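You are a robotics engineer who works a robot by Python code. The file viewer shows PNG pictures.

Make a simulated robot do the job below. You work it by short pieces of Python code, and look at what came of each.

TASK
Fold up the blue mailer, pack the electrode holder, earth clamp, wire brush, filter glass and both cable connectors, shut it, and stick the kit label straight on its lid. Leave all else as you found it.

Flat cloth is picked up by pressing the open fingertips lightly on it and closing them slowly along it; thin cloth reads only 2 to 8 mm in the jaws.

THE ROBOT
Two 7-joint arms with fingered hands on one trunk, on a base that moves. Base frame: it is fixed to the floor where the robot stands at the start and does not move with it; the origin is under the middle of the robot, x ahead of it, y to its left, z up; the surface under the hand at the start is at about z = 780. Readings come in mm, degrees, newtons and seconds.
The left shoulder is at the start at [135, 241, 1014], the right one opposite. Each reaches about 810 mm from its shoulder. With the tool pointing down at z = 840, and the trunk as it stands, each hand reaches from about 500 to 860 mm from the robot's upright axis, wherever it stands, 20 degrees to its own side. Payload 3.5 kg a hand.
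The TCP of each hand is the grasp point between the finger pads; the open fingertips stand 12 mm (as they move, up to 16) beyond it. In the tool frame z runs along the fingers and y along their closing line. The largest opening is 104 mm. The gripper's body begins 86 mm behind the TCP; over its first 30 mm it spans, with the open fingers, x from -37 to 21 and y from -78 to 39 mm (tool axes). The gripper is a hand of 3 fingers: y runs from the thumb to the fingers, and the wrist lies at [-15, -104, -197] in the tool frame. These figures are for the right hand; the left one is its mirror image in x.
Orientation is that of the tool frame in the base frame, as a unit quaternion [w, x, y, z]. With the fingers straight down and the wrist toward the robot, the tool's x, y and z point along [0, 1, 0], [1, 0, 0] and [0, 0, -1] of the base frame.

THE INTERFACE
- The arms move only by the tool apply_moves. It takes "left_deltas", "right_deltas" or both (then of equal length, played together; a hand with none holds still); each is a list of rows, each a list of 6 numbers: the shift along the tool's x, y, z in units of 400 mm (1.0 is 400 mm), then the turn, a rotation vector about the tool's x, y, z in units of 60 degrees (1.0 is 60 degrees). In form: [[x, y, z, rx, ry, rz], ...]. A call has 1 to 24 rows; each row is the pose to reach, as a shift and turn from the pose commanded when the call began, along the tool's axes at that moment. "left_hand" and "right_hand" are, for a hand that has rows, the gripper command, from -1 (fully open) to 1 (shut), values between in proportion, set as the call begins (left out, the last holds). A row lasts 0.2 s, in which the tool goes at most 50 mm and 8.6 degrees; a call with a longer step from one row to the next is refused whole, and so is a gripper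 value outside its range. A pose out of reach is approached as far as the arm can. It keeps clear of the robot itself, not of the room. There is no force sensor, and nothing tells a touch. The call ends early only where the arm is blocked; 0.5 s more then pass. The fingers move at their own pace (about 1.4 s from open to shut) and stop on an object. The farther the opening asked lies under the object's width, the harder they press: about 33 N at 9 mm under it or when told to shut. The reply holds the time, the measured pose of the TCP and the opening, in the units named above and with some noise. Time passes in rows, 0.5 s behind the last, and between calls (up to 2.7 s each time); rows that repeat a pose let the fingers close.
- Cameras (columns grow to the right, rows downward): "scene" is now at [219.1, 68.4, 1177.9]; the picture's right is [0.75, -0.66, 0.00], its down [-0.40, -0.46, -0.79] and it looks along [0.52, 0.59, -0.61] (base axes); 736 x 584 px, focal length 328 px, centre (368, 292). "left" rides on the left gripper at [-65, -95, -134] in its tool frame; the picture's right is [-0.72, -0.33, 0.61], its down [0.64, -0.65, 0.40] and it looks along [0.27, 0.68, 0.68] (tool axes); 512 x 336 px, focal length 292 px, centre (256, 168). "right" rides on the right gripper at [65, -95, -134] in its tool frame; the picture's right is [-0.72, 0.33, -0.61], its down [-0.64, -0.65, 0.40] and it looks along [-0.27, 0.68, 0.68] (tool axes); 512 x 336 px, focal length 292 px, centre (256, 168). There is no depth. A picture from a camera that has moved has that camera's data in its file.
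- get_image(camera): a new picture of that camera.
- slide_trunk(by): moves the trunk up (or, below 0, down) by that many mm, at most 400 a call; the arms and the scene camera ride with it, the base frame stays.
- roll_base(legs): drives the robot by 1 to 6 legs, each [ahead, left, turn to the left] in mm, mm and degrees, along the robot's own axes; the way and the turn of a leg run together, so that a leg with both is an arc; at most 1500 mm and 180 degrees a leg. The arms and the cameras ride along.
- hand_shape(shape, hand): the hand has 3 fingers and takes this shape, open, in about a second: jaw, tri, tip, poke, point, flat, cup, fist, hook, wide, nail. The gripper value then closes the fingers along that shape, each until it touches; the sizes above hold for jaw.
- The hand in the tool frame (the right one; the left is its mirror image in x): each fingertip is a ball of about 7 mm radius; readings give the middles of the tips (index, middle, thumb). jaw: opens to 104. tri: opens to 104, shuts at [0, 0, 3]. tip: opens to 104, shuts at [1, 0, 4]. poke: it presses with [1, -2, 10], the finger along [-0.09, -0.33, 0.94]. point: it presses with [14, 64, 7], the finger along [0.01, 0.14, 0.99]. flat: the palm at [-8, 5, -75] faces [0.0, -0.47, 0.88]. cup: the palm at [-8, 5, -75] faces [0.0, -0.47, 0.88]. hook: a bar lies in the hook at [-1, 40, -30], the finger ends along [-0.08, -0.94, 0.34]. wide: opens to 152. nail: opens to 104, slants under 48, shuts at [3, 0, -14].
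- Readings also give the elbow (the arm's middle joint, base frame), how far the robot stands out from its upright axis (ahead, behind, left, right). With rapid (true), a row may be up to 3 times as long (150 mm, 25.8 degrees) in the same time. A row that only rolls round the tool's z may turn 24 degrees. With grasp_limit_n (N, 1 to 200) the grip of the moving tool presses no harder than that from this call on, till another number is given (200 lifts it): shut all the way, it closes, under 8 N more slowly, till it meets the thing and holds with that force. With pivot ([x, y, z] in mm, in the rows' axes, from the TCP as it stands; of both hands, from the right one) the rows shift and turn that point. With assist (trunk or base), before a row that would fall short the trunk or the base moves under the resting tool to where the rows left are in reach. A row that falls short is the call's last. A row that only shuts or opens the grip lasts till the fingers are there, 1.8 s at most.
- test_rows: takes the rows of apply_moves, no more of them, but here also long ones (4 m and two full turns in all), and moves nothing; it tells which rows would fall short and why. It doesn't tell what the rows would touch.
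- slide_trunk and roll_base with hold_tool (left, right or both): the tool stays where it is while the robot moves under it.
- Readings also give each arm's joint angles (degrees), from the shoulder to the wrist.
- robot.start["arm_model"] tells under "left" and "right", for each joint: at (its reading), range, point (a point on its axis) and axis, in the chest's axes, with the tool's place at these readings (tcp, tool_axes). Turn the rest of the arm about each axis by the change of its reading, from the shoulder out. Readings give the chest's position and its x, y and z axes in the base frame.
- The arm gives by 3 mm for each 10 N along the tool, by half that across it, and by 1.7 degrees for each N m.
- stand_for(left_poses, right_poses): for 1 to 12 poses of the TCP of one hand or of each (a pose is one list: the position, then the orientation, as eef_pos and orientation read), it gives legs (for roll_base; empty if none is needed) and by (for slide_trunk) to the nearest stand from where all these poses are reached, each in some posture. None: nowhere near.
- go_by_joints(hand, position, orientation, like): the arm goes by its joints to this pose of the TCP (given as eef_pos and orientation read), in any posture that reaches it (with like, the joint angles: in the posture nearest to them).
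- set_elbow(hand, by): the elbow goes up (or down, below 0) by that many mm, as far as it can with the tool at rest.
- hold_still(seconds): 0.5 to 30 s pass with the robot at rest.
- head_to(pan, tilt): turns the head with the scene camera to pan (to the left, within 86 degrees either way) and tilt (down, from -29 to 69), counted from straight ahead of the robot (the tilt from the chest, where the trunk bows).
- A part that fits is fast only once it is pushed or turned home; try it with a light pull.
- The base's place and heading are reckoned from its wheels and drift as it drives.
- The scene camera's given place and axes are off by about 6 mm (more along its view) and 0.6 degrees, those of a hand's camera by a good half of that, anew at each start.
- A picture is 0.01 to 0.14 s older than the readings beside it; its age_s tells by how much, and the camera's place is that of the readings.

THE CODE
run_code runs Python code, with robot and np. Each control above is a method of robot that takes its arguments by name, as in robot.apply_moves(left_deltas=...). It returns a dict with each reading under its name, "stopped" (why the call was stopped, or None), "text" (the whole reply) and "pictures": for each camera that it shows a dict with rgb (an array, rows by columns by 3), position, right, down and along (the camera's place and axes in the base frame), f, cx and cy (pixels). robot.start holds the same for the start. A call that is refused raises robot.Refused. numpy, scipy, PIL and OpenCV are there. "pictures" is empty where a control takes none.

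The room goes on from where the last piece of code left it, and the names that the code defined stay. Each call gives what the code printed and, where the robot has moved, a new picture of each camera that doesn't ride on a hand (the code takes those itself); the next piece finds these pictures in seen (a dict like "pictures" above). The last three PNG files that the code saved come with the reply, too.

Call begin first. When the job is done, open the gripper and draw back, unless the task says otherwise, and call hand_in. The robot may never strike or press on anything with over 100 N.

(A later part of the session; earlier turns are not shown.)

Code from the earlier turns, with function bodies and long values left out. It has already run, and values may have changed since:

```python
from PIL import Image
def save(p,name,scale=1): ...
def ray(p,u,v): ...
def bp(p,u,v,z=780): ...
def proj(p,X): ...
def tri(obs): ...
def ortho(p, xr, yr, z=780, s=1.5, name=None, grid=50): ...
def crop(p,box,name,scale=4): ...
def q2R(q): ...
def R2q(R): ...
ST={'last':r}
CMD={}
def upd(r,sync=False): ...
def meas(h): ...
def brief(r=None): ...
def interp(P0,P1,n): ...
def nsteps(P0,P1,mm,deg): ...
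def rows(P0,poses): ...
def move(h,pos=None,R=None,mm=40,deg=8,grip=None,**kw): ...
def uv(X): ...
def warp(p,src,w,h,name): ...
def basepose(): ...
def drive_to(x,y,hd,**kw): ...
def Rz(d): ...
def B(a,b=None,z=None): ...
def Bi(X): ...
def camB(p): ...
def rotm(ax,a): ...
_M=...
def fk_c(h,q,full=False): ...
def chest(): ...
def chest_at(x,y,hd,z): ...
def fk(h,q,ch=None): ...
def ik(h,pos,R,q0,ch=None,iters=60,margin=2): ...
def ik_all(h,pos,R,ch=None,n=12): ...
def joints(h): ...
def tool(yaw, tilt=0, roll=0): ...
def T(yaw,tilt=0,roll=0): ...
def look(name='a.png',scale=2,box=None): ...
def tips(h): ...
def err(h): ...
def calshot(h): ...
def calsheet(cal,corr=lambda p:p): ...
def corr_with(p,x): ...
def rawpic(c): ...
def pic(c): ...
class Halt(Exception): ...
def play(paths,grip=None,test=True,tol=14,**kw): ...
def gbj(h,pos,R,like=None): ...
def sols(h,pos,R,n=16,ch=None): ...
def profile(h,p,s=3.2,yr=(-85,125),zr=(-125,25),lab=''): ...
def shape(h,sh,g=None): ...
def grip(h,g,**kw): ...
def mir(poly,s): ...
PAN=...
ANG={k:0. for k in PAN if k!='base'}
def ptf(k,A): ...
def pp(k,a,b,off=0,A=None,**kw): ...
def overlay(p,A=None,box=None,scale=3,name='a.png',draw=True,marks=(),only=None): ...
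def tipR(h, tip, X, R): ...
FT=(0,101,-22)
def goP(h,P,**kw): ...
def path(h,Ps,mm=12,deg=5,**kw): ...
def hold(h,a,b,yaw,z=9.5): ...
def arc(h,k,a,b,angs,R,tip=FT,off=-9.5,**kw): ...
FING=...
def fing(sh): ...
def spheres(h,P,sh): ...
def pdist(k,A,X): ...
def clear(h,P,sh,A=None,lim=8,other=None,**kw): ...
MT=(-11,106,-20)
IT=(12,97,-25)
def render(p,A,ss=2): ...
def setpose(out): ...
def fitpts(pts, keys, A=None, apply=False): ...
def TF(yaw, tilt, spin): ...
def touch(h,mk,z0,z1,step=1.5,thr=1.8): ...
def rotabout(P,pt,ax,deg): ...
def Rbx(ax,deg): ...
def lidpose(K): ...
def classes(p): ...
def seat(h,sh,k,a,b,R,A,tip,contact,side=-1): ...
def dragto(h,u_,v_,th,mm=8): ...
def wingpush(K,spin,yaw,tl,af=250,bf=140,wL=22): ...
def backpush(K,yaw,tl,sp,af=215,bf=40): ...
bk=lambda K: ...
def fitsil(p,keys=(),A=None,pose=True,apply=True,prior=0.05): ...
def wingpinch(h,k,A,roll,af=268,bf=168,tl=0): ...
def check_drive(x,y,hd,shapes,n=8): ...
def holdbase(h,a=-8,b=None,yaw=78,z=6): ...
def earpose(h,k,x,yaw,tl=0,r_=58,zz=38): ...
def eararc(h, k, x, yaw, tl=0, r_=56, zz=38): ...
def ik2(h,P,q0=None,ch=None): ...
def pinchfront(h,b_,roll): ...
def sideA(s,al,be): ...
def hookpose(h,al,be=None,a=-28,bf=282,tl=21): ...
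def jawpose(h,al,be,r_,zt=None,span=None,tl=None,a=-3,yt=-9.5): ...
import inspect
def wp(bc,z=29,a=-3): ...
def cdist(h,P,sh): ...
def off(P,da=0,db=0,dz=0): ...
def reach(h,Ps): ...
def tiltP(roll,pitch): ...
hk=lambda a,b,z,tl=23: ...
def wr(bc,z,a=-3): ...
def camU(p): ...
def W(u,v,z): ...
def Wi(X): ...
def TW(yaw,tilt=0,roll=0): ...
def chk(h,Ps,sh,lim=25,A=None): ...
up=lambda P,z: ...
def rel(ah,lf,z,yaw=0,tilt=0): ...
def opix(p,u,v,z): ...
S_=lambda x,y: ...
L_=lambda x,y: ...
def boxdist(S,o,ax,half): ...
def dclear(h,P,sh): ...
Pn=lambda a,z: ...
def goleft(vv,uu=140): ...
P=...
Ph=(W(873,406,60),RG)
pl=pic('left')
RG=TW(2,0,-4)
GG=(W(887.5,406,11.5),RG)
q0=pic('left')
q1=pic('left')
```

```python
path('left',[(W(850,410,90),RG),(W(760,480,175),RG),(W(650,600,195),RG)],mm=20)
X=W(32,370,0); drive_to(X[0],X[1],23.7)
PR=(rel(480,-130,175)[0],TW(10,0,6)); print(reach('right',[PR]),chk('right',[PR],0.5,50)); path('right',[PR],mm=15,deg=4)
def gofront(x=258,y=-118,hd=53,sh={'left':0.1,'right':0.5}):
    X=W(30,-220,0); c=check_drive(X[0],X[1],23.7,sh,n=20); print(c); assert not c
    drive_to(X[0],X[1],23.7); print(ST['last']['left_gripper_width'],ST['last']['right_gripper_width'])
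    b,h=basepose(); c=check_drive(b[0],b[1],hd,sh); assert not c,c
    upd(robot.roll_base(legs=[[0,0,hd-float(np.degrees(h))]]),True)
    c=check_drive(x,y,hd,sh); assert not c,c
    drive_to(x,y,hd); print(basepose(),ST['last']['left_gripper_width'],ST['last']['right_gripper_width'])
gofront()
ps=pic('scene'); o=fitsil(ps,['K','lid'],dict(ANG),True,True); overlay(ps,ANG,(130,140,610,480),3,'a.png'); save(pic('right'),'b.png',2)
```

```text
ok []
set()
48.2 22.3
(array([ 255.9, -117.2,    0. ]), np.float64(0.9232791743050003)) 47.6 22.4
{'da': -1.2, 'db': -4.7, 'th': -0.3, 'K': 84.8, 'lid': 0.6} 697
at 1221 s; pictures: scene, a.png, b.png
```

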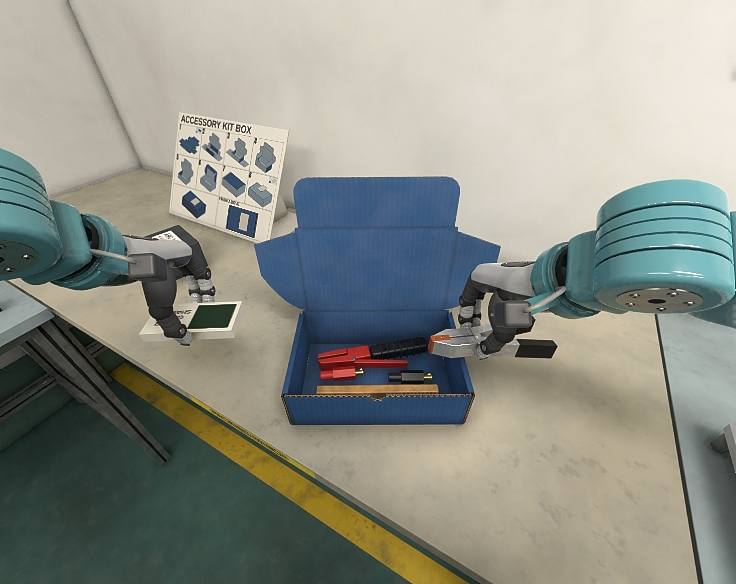

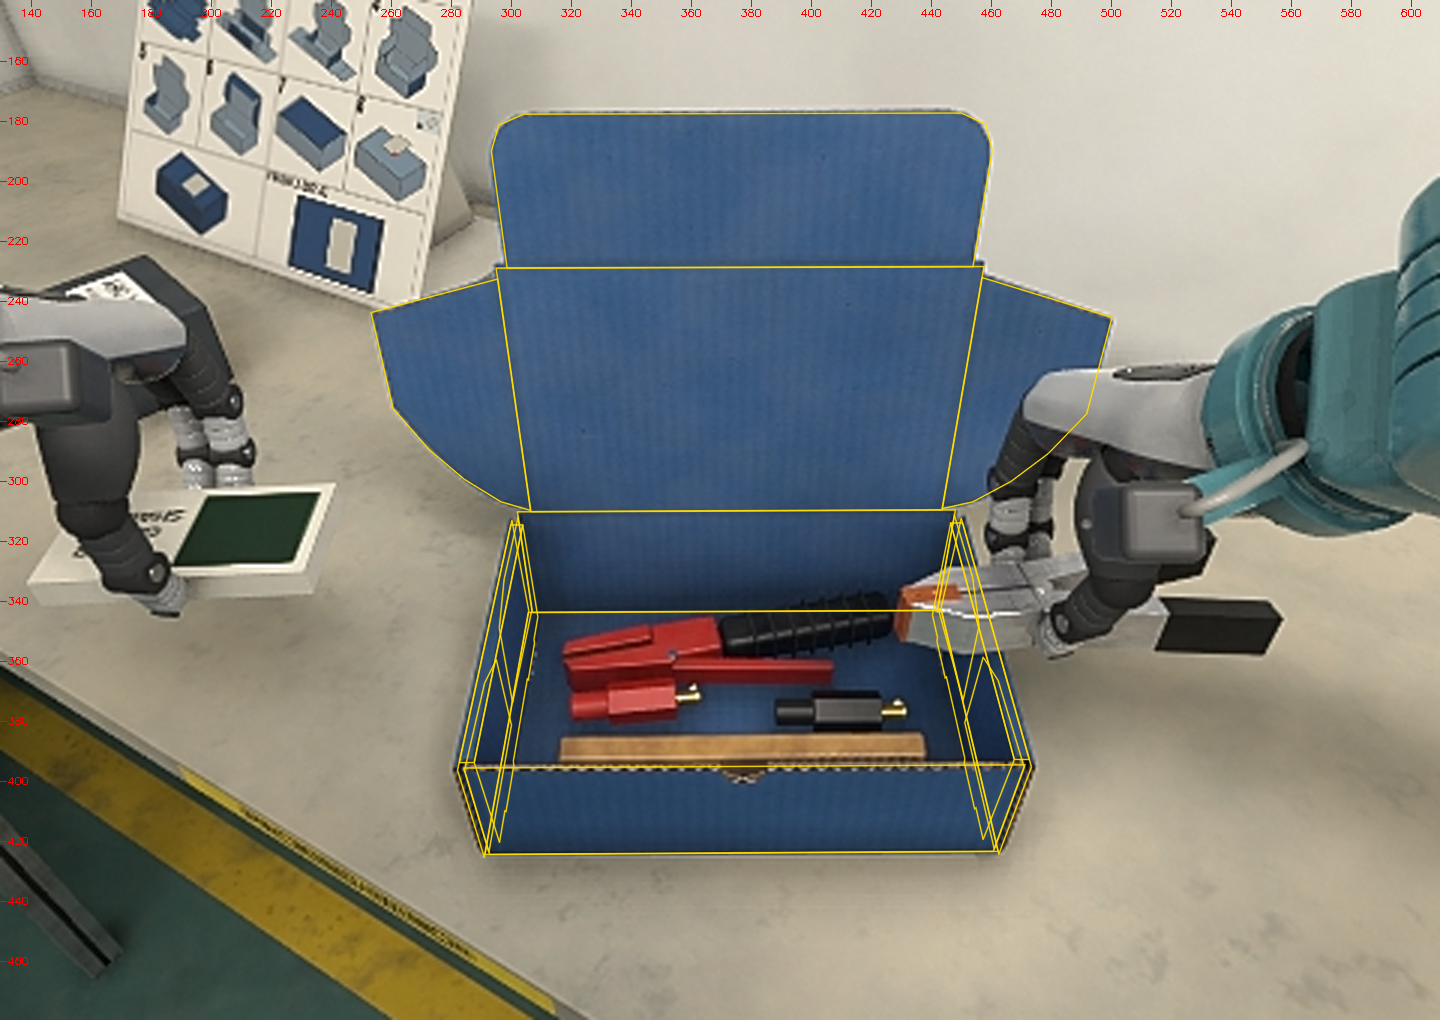

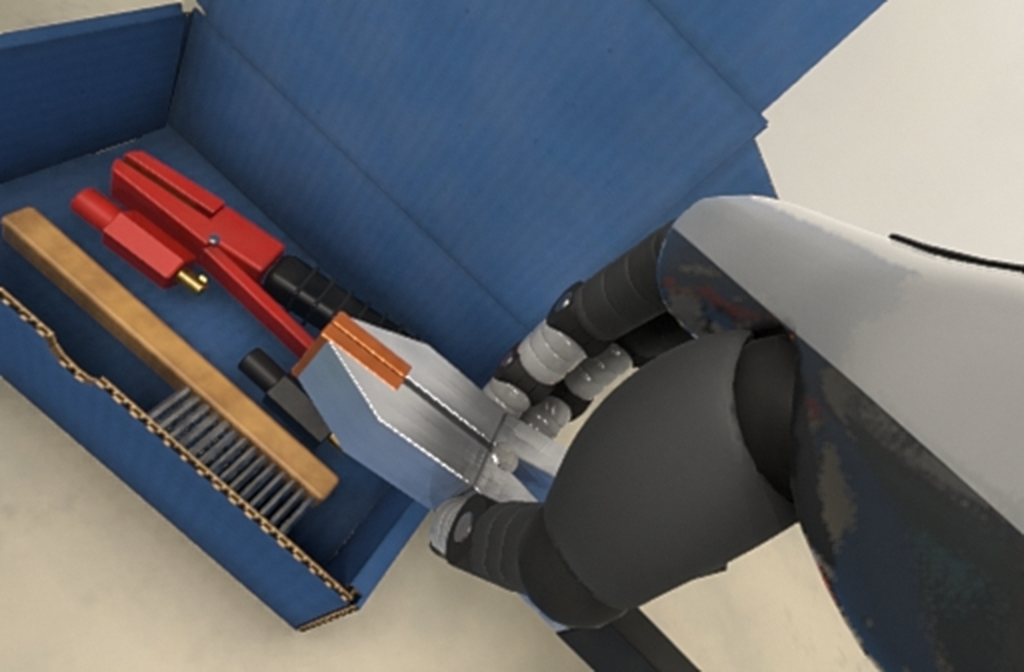

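```python
Rc=T(7,0,5); D=(B(11,20,40.5),Rc); print(clear('right',D,0.2,lim=15),reach('right',[up(D,135),D])[:200])
path('right',[off(up(D,140),-10,0,0),up(D,70)],mm=20,deg=5)
ps=pic('scene'); crop(ps,(260,290,500,450),'a.png',4); save(pic('right'),'b.png',2)
path('right',[D],mm=5); print(err('right'),ST['last']['right_gripper_width'])
grip('right',0.1); upd(robot.hold_still(seconds=0.5)); path('right',[up(D,75)],mm=8); path('right',[off(up(D,145),-10,0,0),(B(-50,-230,190),T(10))],mm=30)
ps=pic('scene'); ortho(camB(ps),(-100,100),(-150,150),44,4,'c.png',grid=20);
```

```text
ok
(array([ 1.9, -0.7,  1.9]), array([-0.1, -0.4,  0. ])) 22.4
at 1232 s; pictures: scene, a.png, b.png, c.png
```

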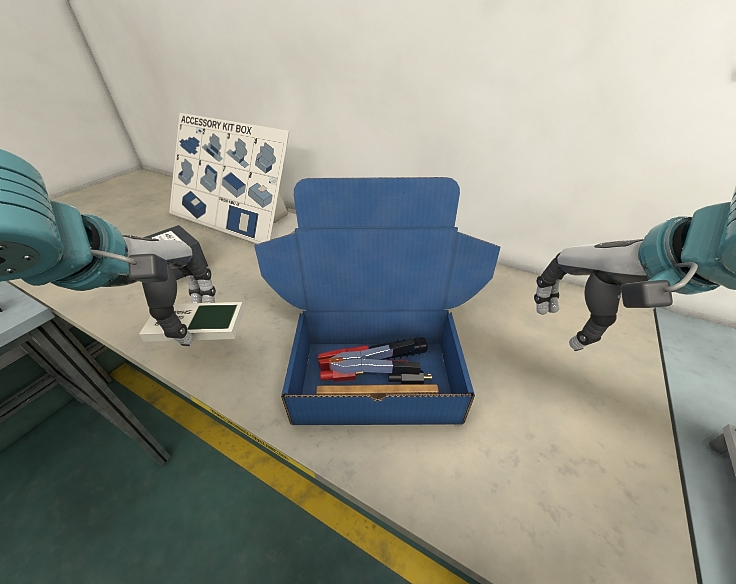

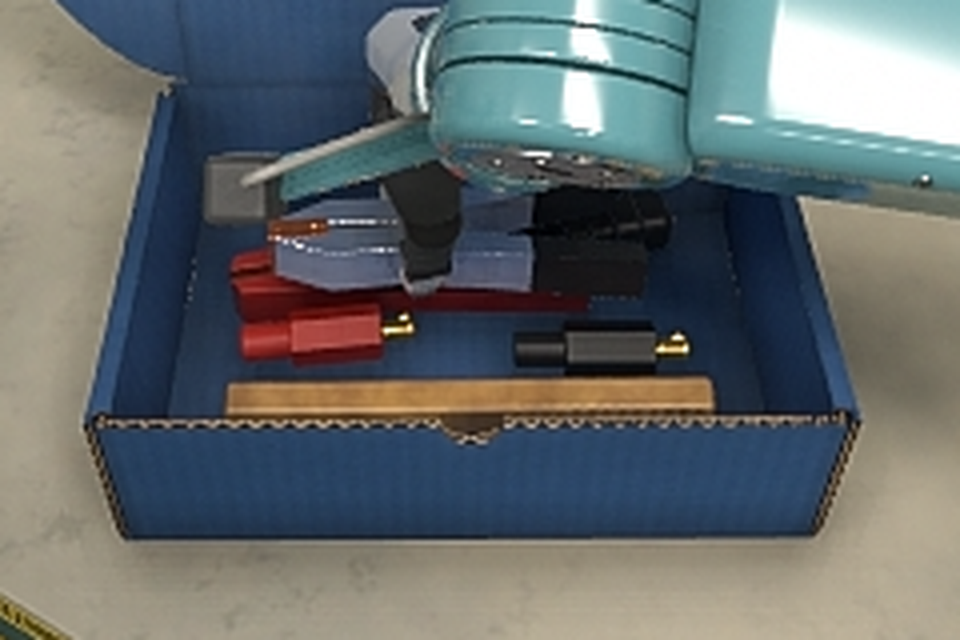

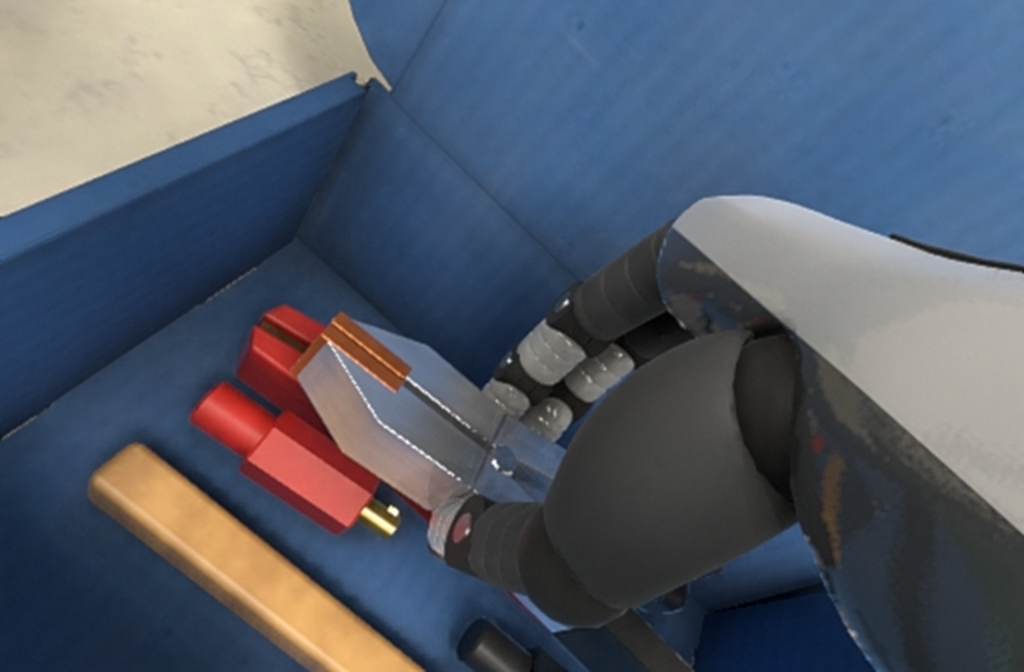

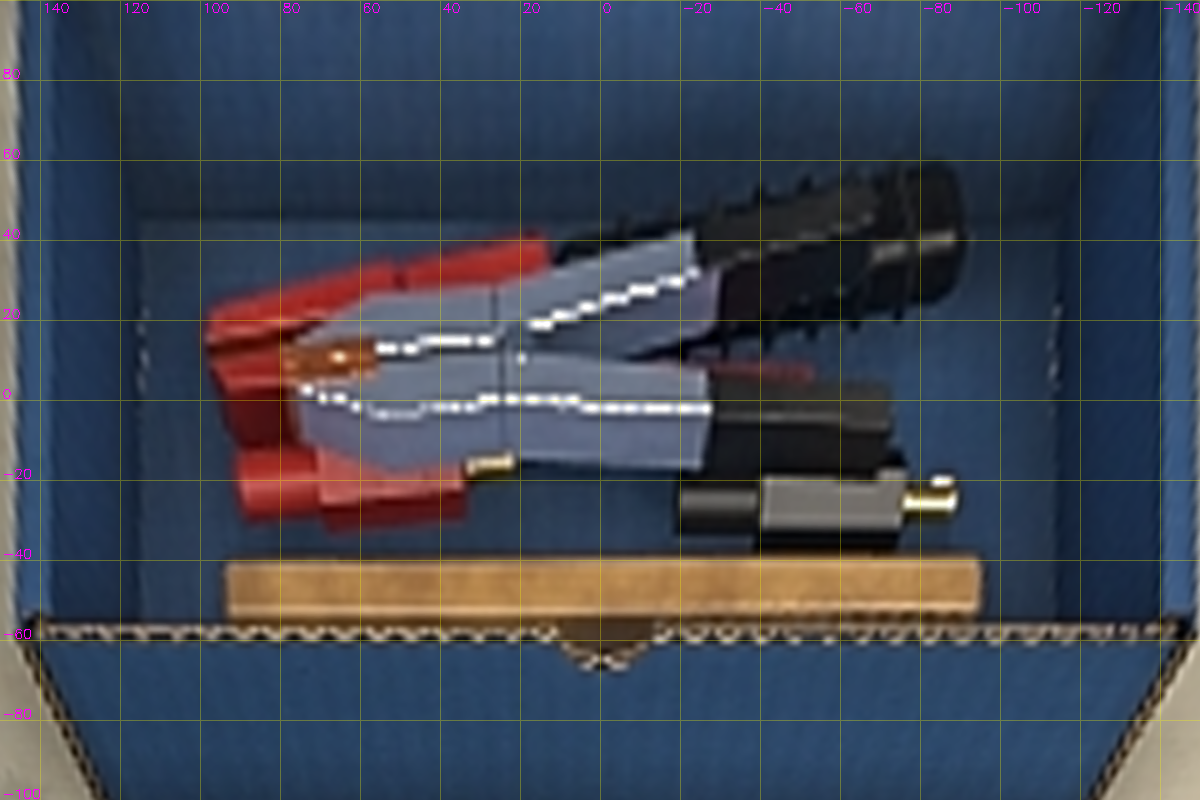

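```python
Rg=T(5,1,-4); D=(B(19,-10,57.5),Rg); print(clear('left',D,-0.35,lim=15),reach('left',[up(D,135),D])[:200])
path('left',[off(up(D,145),-15,0,0),up(D,80)],mm=20,deg=5)
path('left',[D],mm=4); print(err('left'),ST['last']['left_gripper_width']); save(pic('left'),'a.png',2)
grip('left',-0.3); upd(robot.hold_still(seconds=0.5)); save(pic('left'),'b.png',2); path('left',[off(up(D,85),-3,0,0)],mm=7); path('left',[off(up(D,150),-25,0,0),(B(-60,240,190),T(-15))],mm=30)
ps=pic('scene'); ortho(camB(ps),(-100,100),(-150,150),58,4,'c.png',grid=20);
```

```text
K:midM:12 lid:midP:11 ok
(array([ 0.2, -0.1,  2.8]), array([-0.1, -0.1, -0.3])) 48.1
at 1243 s; pictures: scene, a.png, b.png, c.png
```

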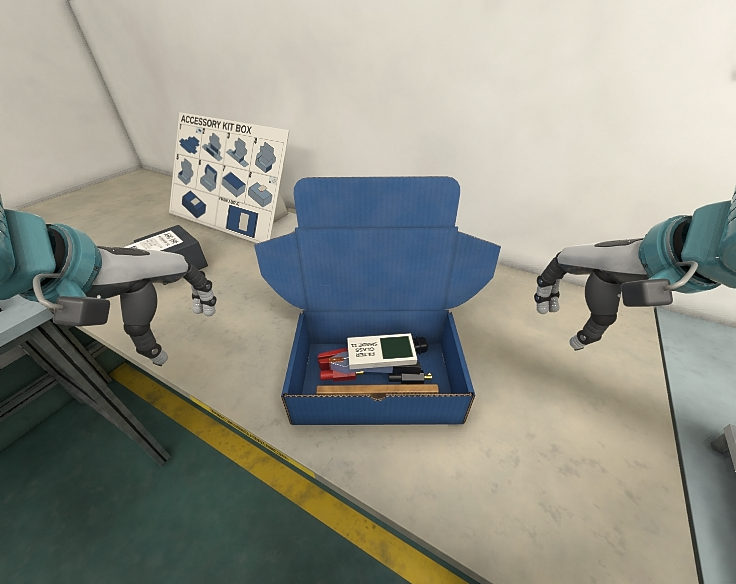

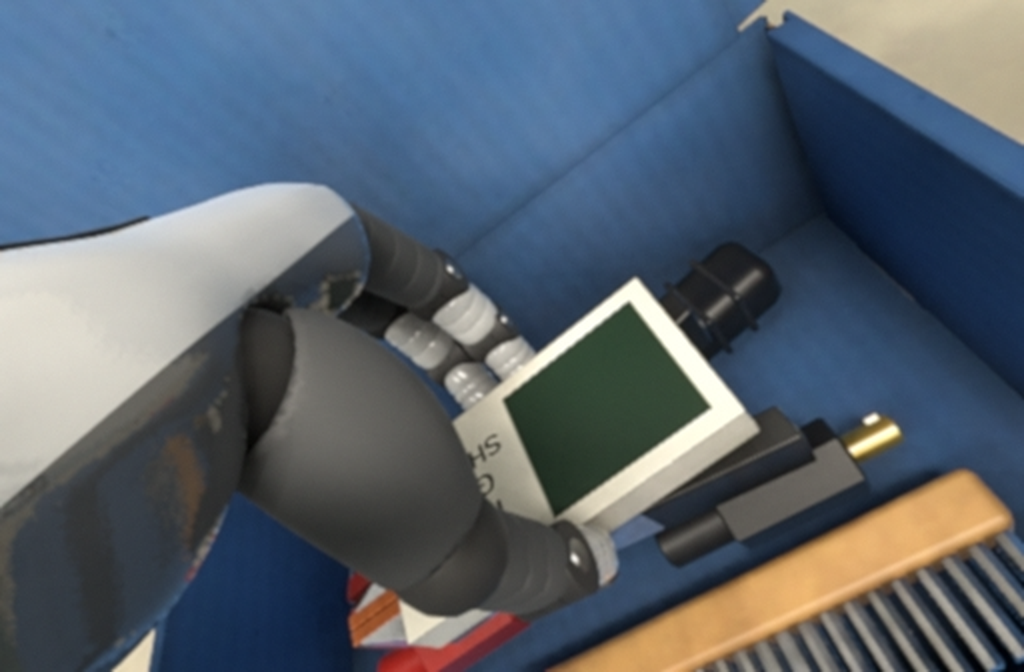

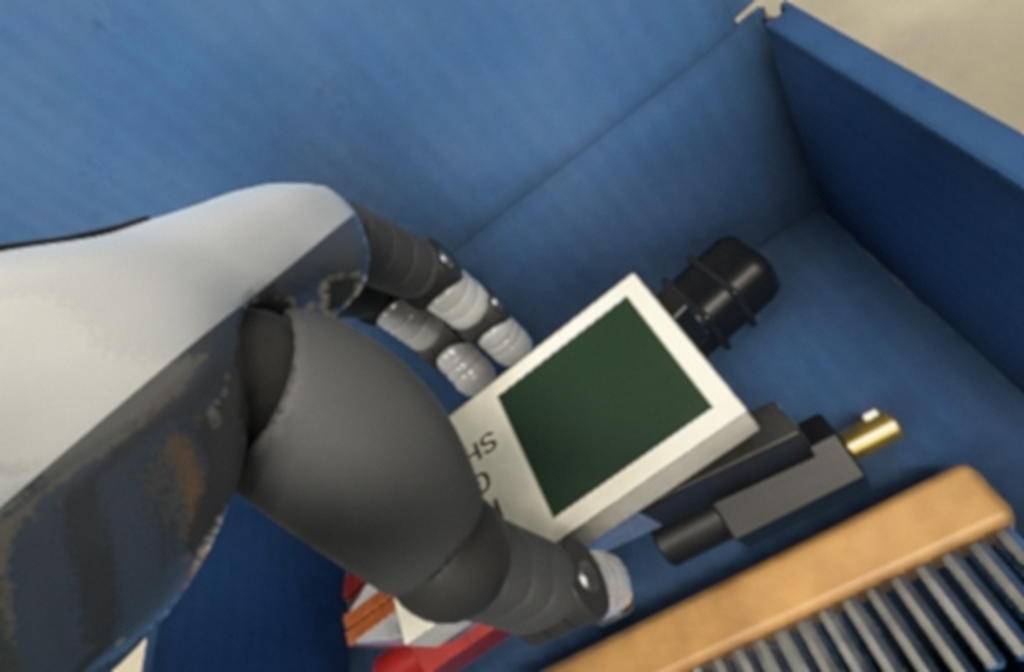

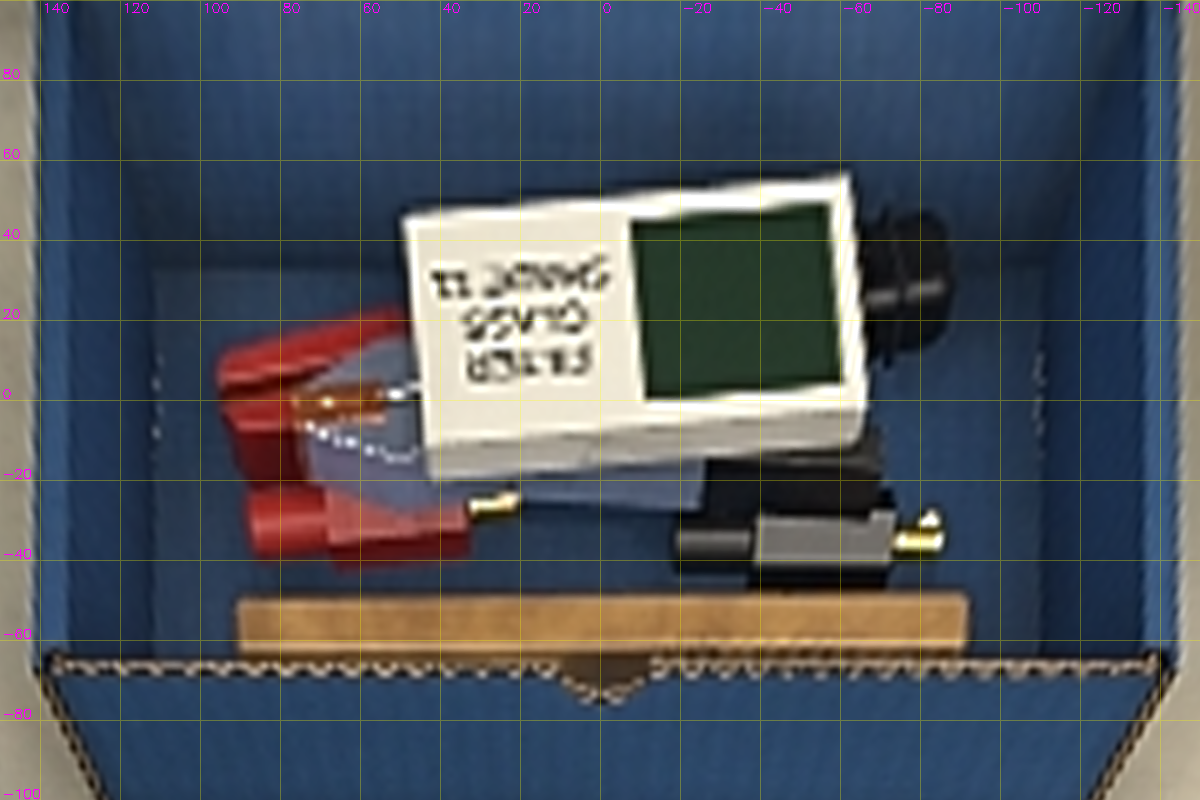

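```python
for k in ('K','lid','tuck','wL','wR','F','SL','sL','IL'): print(k,PAN[k])
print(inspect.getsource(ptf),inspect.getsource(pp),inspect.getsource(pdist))
print({k:np.array(v).round().tolist() for k,v in FING.items()}, IT,MT,FT)
o=fitsil(ps,['K','lid','wL','wR','tuck'],dict(ANG),True,True)
```

```text
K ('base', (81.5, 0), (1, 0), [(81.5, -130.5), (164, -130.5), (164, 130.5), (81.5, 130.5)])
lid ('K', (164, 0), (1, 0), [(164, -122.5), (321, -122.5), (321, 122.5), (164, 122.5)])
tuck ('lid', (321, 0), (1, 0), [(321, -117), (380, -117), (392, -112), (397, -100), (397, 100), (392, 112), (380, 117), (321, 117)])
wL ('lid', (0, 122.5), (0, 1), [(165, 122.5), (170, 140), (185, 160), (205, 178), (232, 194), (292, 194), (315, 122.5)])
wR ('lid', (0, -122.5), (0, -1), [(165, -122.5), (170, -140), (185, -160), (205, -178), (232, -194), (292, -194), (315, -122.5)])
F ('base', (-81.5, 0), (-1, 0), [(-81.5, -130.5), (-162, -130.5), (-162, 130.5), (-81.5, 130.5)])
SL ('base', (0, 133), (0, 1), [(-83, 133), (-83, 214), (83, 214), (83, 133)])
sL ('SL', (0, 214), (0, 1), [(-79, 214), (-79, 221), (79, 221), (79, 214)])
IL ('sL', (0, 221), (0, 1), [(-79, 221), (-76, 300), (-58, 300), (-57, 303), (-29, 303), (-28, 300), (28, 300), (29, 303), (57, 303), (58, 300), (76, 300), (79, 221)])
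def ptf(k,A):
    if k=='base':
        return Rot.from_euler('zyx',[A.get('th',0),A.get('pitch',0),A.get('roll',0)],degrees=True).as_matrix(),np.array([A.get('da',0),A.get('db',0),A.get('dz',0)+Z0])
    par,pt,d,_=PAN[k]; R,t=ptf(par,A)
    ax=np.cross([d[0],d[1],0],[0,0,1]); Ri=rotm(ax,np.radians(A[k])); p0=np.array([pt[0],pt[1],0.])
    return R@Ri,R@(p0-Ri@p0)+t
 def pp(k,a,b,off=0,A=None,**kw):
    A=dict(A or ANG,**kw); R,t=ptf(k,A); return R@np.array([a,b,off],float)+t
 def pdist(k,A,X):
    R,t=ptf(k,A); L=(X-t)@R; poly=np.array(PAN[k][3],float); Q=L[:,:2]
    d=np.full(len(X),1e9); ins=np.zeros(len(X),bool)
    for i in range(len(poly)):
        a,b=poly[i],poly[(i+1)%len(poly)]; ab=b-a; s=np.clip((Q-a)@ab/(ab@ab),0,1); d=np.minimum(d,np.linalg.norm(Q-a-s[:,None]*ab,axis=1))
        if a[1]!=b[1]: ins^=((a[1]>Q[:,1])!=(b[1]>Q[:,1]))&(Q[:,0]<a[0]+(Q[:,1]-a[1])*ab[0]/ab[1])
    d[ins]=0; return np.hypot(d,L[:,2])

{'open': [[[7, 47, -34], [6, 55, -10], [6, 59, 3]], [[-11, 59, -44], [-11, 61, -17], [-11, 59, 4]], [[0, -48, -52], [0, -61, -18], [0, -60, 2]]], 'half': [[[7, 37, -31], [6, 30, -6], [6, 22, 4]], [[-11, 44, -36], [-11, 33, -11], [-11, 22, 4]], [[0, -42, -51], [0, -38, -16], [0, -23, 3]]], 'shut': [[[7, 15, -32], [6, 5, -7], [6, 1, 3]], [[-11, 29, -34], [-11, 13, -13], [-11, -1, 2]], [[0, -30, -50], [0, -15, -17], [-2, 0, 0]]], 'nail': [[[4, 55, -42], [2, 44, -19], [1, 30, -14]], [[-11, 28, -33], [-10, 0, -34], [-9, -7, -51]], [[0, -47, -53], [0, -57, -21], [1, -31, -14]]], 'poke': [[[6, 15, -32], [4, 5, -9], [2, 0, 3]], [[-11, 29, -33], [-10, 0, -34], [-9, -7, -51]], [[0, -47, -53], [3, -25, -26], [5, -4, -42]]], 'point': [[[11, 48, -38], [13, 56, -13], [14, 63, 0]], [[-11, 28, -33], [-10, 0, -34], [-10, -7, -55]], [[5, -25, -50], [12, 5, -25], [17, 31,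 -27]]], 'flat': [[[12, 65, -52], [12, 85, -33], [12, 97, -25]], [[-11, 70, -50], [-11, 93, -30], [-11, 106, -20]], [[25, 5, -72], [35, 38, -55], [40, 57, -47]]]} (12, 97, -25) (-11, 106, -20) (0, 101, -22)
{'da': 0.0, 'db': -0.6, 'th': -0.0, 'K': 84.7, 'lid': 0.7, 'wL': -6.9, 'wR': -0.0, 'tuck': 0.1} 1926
at 1243 s; pictures: none, as the robot has not moved
```

```python
def seqik(h,Ps,q0=None):
    q=np.array(joints(h) if q0 is None else q0,float); lo,hi=_M[h]['rng'].T; out=[]
    for P in Ps:
        q,e=ik2(h,P,q); out.append((round(float(np.min(np.minimum(q-lo,hi-q)))),round(float(e),1)))
    return out,q
ws=[0,20,40,60,80,95,106]
for h,k in (('right','wL'),('left','wL'),('left','wR'),('right','wR')):
  for roll in (15,28):
    Ps=[wingpinch(h,k,dict(ANG,**{k:w}),roll,af=274,bf=168) for w in ws]
    print(h,k,roll,seqik(h,Ps)[0]); print('    ',reach(h,[off(Ps[0],-20,0,90)]+Ps)[:120],'|',clear(h,Ps[-1],0.9,dict(ANG,**{k:106}),lim=20))
```

```text
right wL 15 [(2, 67.7), (2, 30.4), (5, 0.0), (14, 0.0), (19, 0.0), (18, 0.0), (16, 0.2)]
     right hand would fall short: row 1, 2, 3, 4 (row 1: joint 2 at its end (1 is at the shoulder); short by 65.0 mm and 3.0  | tuck:flange:9 wL:thT:-6
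right wL 28 [(2, 93.8), (2, 51.4), (2, 1.7), (15, 0.0), (24, 0.0), (27, 0.0), (28, 0.2)]
     right hand would fall short: row 1, 2, 3, 4 (row 1: joint 2 at its end (1 is at the shoulder); short by 89.0 mm and 6.0  | wL:thT:-6
left wL 15 [(40, 0.2), (28, 0.0), (13, 0.0), (2, 0.0), (3, 0.3), (2, 0.0), (2, 0.0)]
     ok | tuck:cam:-0 wL:thT:-6
left wL 28 [(50, 0.1), (40, 0.1), (22, 0.0), (4, 0.0), (3, 0.0), (2, 0.0), (2, 9.2)]
     ok | tuck:cam:10 wL:thT:-6
left wR 15 [(2, 77.0), (2, 39.2), (2, 0.9), (12, 0.0), (17, 0.0), (17, 0.0), (15, 0.3)]
     left hand would fall short: row 1, 2, 3, 4 (row 1: joint 2 at its end (1 is at the shoulder); short by 73.0 mm and 3.0 d | tuck:flange:9 wR:thT:-6
left wR 28 [(2, 98.8), (2, 62.9), (2, 12.8), (12, 0.0), (22, 0.0), (26, 0.0), (26, 0.2)]
     left hand would fall short: row 1, 2, 3, 4 (row 1: joint 2 at its end (1 is at the shoulder); short by 95.0 mm and 6.0 d | wR:thT:-6
right wR 15 [(41, 0.1), (30, 0.0), (15, 0.0), (2, 0.0), (3, 0.0), (2, 0.0), (2, 0.0)]
     ok | tuck:cam:-0 wR:thT:-6
right wR 28 [(50, 0.1), (42, 0.1), (25, 0.0), (6, 0.0), (4, 0.0), (2, 0.0), (2, 7.2)]
     ok | tuck:cam:10 wR:thT:-6
at 1243 s; pictures: scene
```

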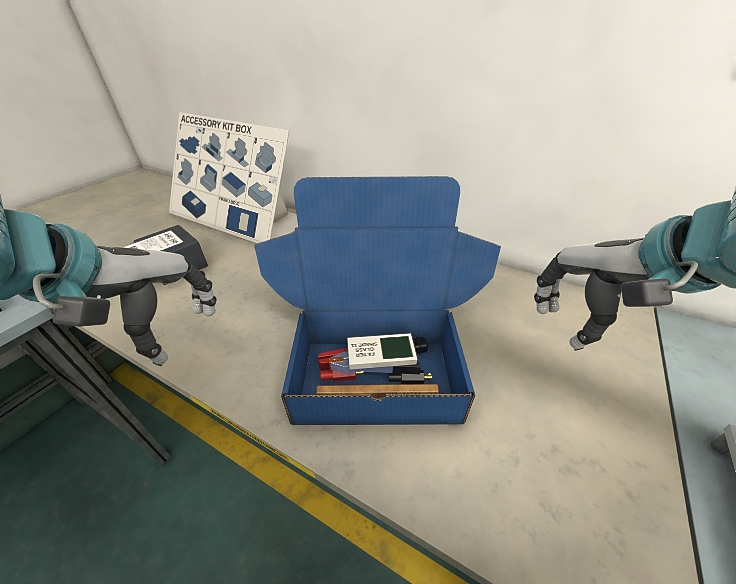

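```python
def wallpinch(h,a=-48,z=58):
    s=1 if h=='left' else -1; R=T(-s*90); P=(B(a,s*129.5,z)-R[:,2]*3.3,R)
    print('wall',clear(h,P,0.45,lim=12),'|',chk(h,[off(P,0,0,70)],0.45,25)[:3])
    path(h,[off(P,0,0,70)],mm=30,deg=8,grip={h:0.4}); path(h,[P],mm=14); grip(h,1,grasp_limit_n=20); upd(robot.hold_still(seconds=0.5)); print(ST['last'][h+'_gripper_width'],err(h))
def wingpush(h,k,w,wh,g,roll=20,af=274,bf=168):
    s=1 if k=='wL' else -1; R=wingpinch(h,k,dict(ANG,**{k:wh}),roll,af,bf)[1]; A=dict(ANG,**{k:w})
    return seat(h,g,k,af,s*bf,R,A,(-2.5,7.25+26*(1-g),3.5),[k])[0],A
WP=[wingpinch('left','wL',dict(ANG,wL=w),20,af=274,bf=168) for w in (ANG['wL'],5,20,35,50,62,72)]
WQ=[wingpush('left','wL',w,wh,0.45) for w,wh in ((72,72),(82,75),(92,77),(100,79),(105,80))]
print(seqik('left',WP+[q[0] for q in WQ])[0])
for P,A in WQ: print(Bi(P[0]).round(),clear('left',P,0.45,A,lim=20))
print(clear('left',WP[0],0.2,lim=20),chk('left',[off(WP[0],0,15,75)],0.2,25))
wallpinch('right')
```

```text
[(46, 0.0), (42, 0.2), (33, 0.0), (21, 0.0), (9, 0.2), (2, 0.0), (2, 0.0), (5, 0.0), (2, 0.0), (2, 0.0), (2, 0.0), (2, 0.1)]
[ 71. 182. 200.] wL:thM:1
[ 59. 176. 201.] wL:thM:2
[ 47. 166. 202.] wL:thM:2
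[ 40. 156. 202.] wL:thM:2
[ 36. 149. 202.] wL:thM:2
wL:thT:18 []
wall eFR:thT:12 SR:thT:9 IR:midT:9 | []
5.0 (array([0.2, 0.5, 0.7]), array([ 0.2, -0.1, -0.2]))
at 1249 s; pictures: scene
```

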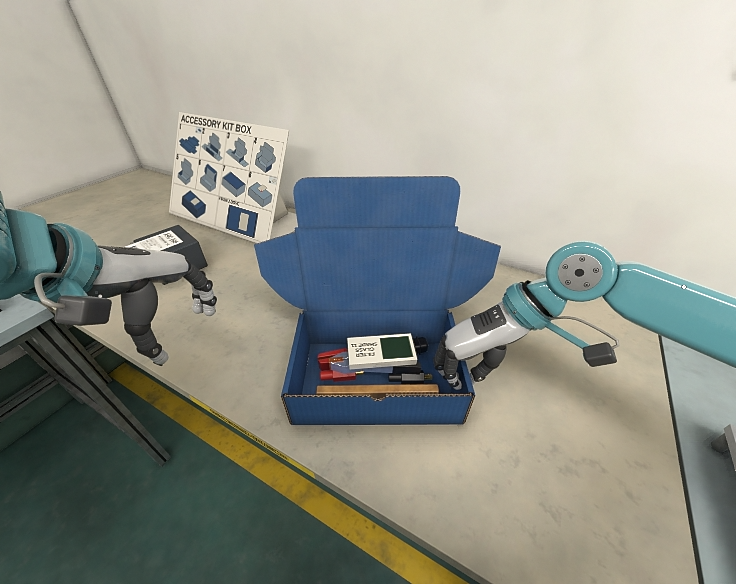

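```python
P0=off(WP[0],0,20,75)
path('left',[(B(0,215,275),P0[1]),P0],mm=30,deg=7,grip={'left':0.2}); path('left',[WP[0]],mm=14)
print(reach('left',WP[1:]+[q[0] for q in WQ])[:300])
save(pic('left'),'a.png',2); p=pic('scene'); overlay(p,ANG,(170,140,570,480),3,'b.png')
```

```text
ok
at 1253 s; pictures: scene, a.png, b.png
```

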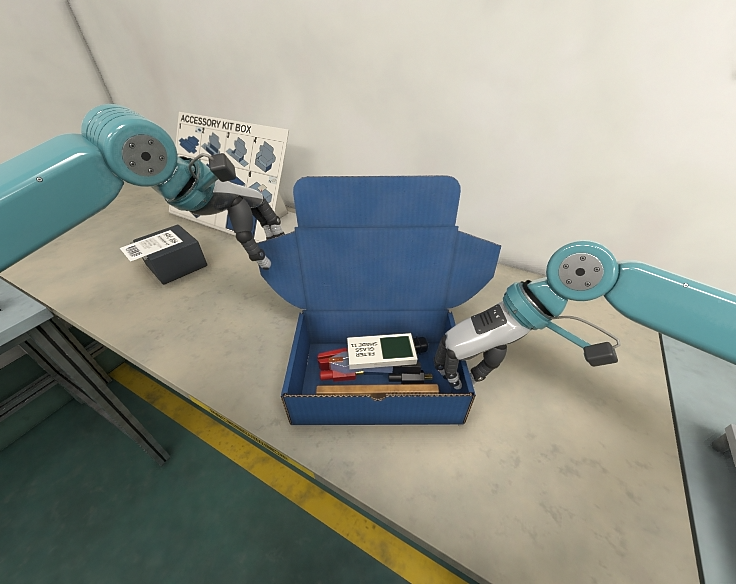

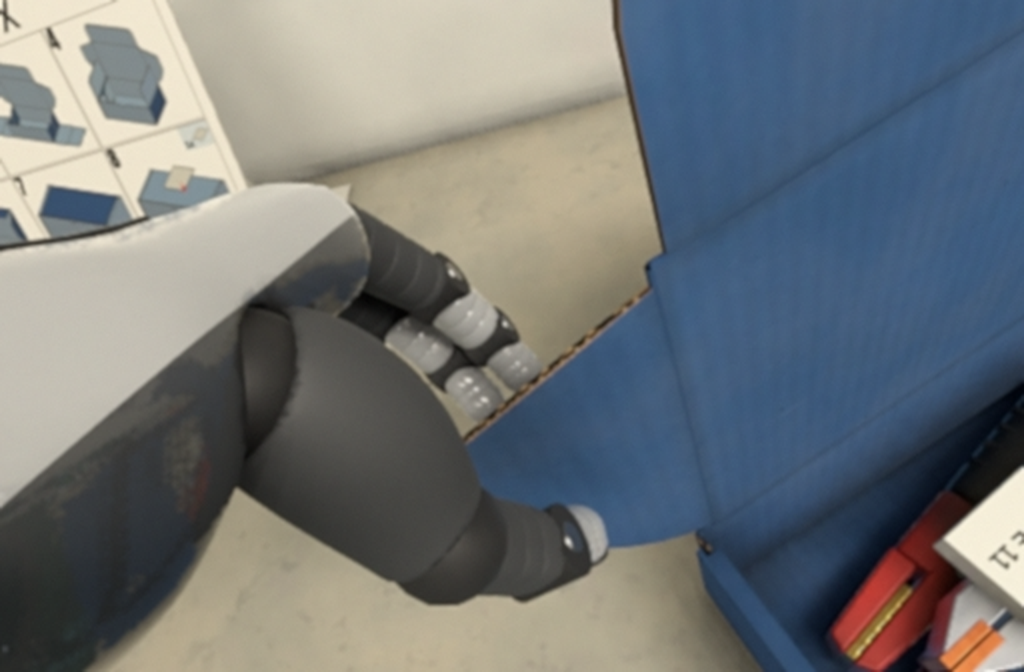

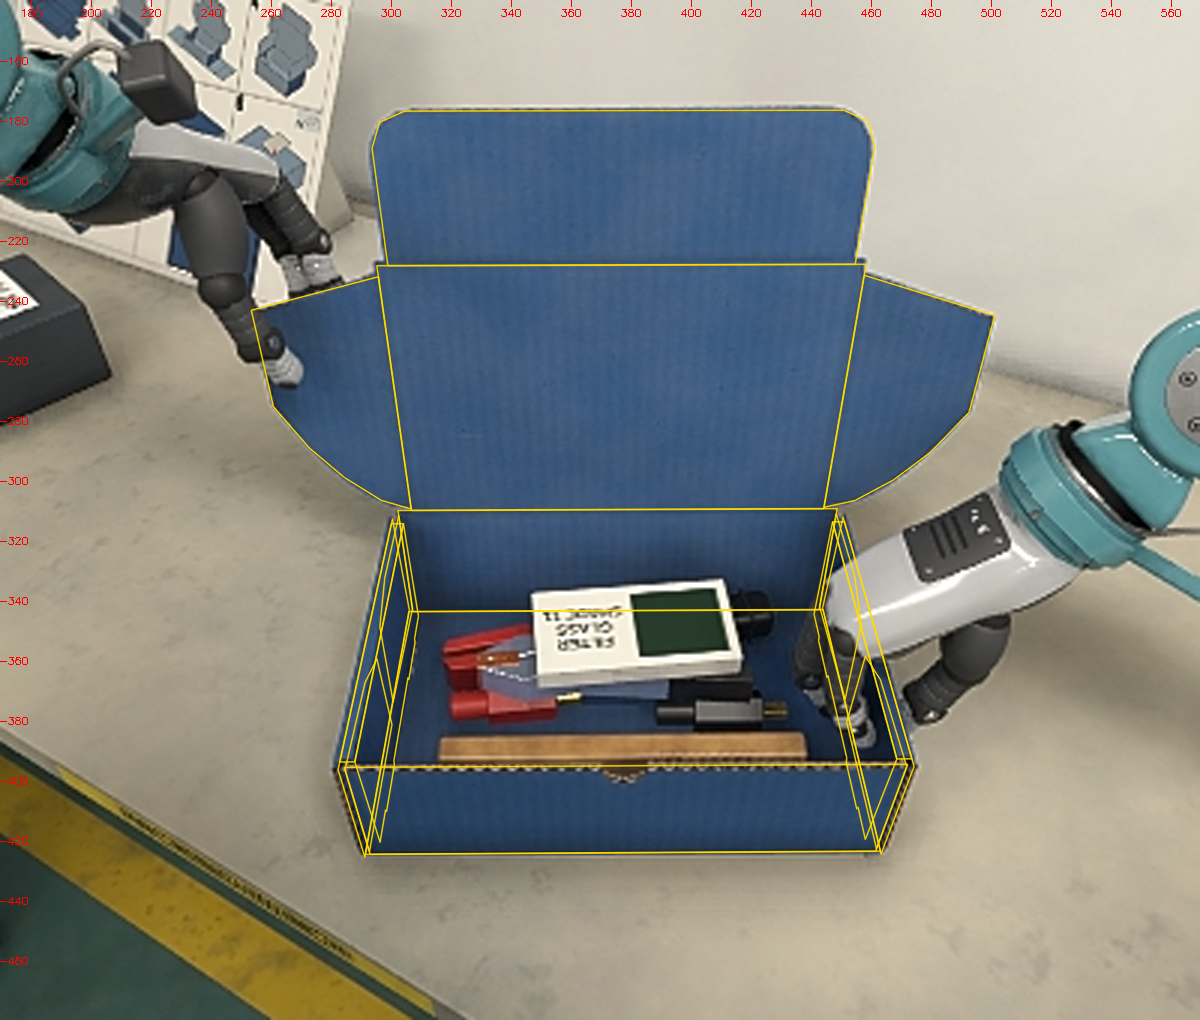

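```python
grip('left',1,grasp_limit_n=25); upd(robot.hold_still(seconds=0.5)); print(ST['last']['left_gripper_width'])
path('left',WP[1:],mm=8,deg=4); print(err('left'),joints('left'))
p=pic('scene'); overlay(p,dict(ANG,wL=72),(170,140,570,480),3,'a.png')
play({'left':interp(CMD['left'],WQ[0][0],3)},{'left':0.45})
path('left',[q[0] for q in WQ[1:]],mm=5,deg=3); print(err('left'),joints('left'),tips('left'))
p=pic('scene'); overlay(p,dict(ANG,wL=105),(170,140,570,480),3,'b.png'); save(pic('left'),'c.png',2)
```

```text
0.0
(array([0.8, 2.6, 0.5]), array([ 0.3, -0.2,  0.1])) [ 107.4   19.6  -86.7   91.8   60.5 -115.1  141.5]
(array([-0.8,  0.1,  1.1]), array([-0. , -0.2, -0. ])) [ 127.9   16.8 -111.1   93.6   84.5 -102.   155.7] [[ 45.8 169.6 200.9]
 [ 29.3 172.9 196. ]
 [ 32.  127.5 201. ]]
at 1264 s; pictures: scene, a.png, b.png, c.png
```

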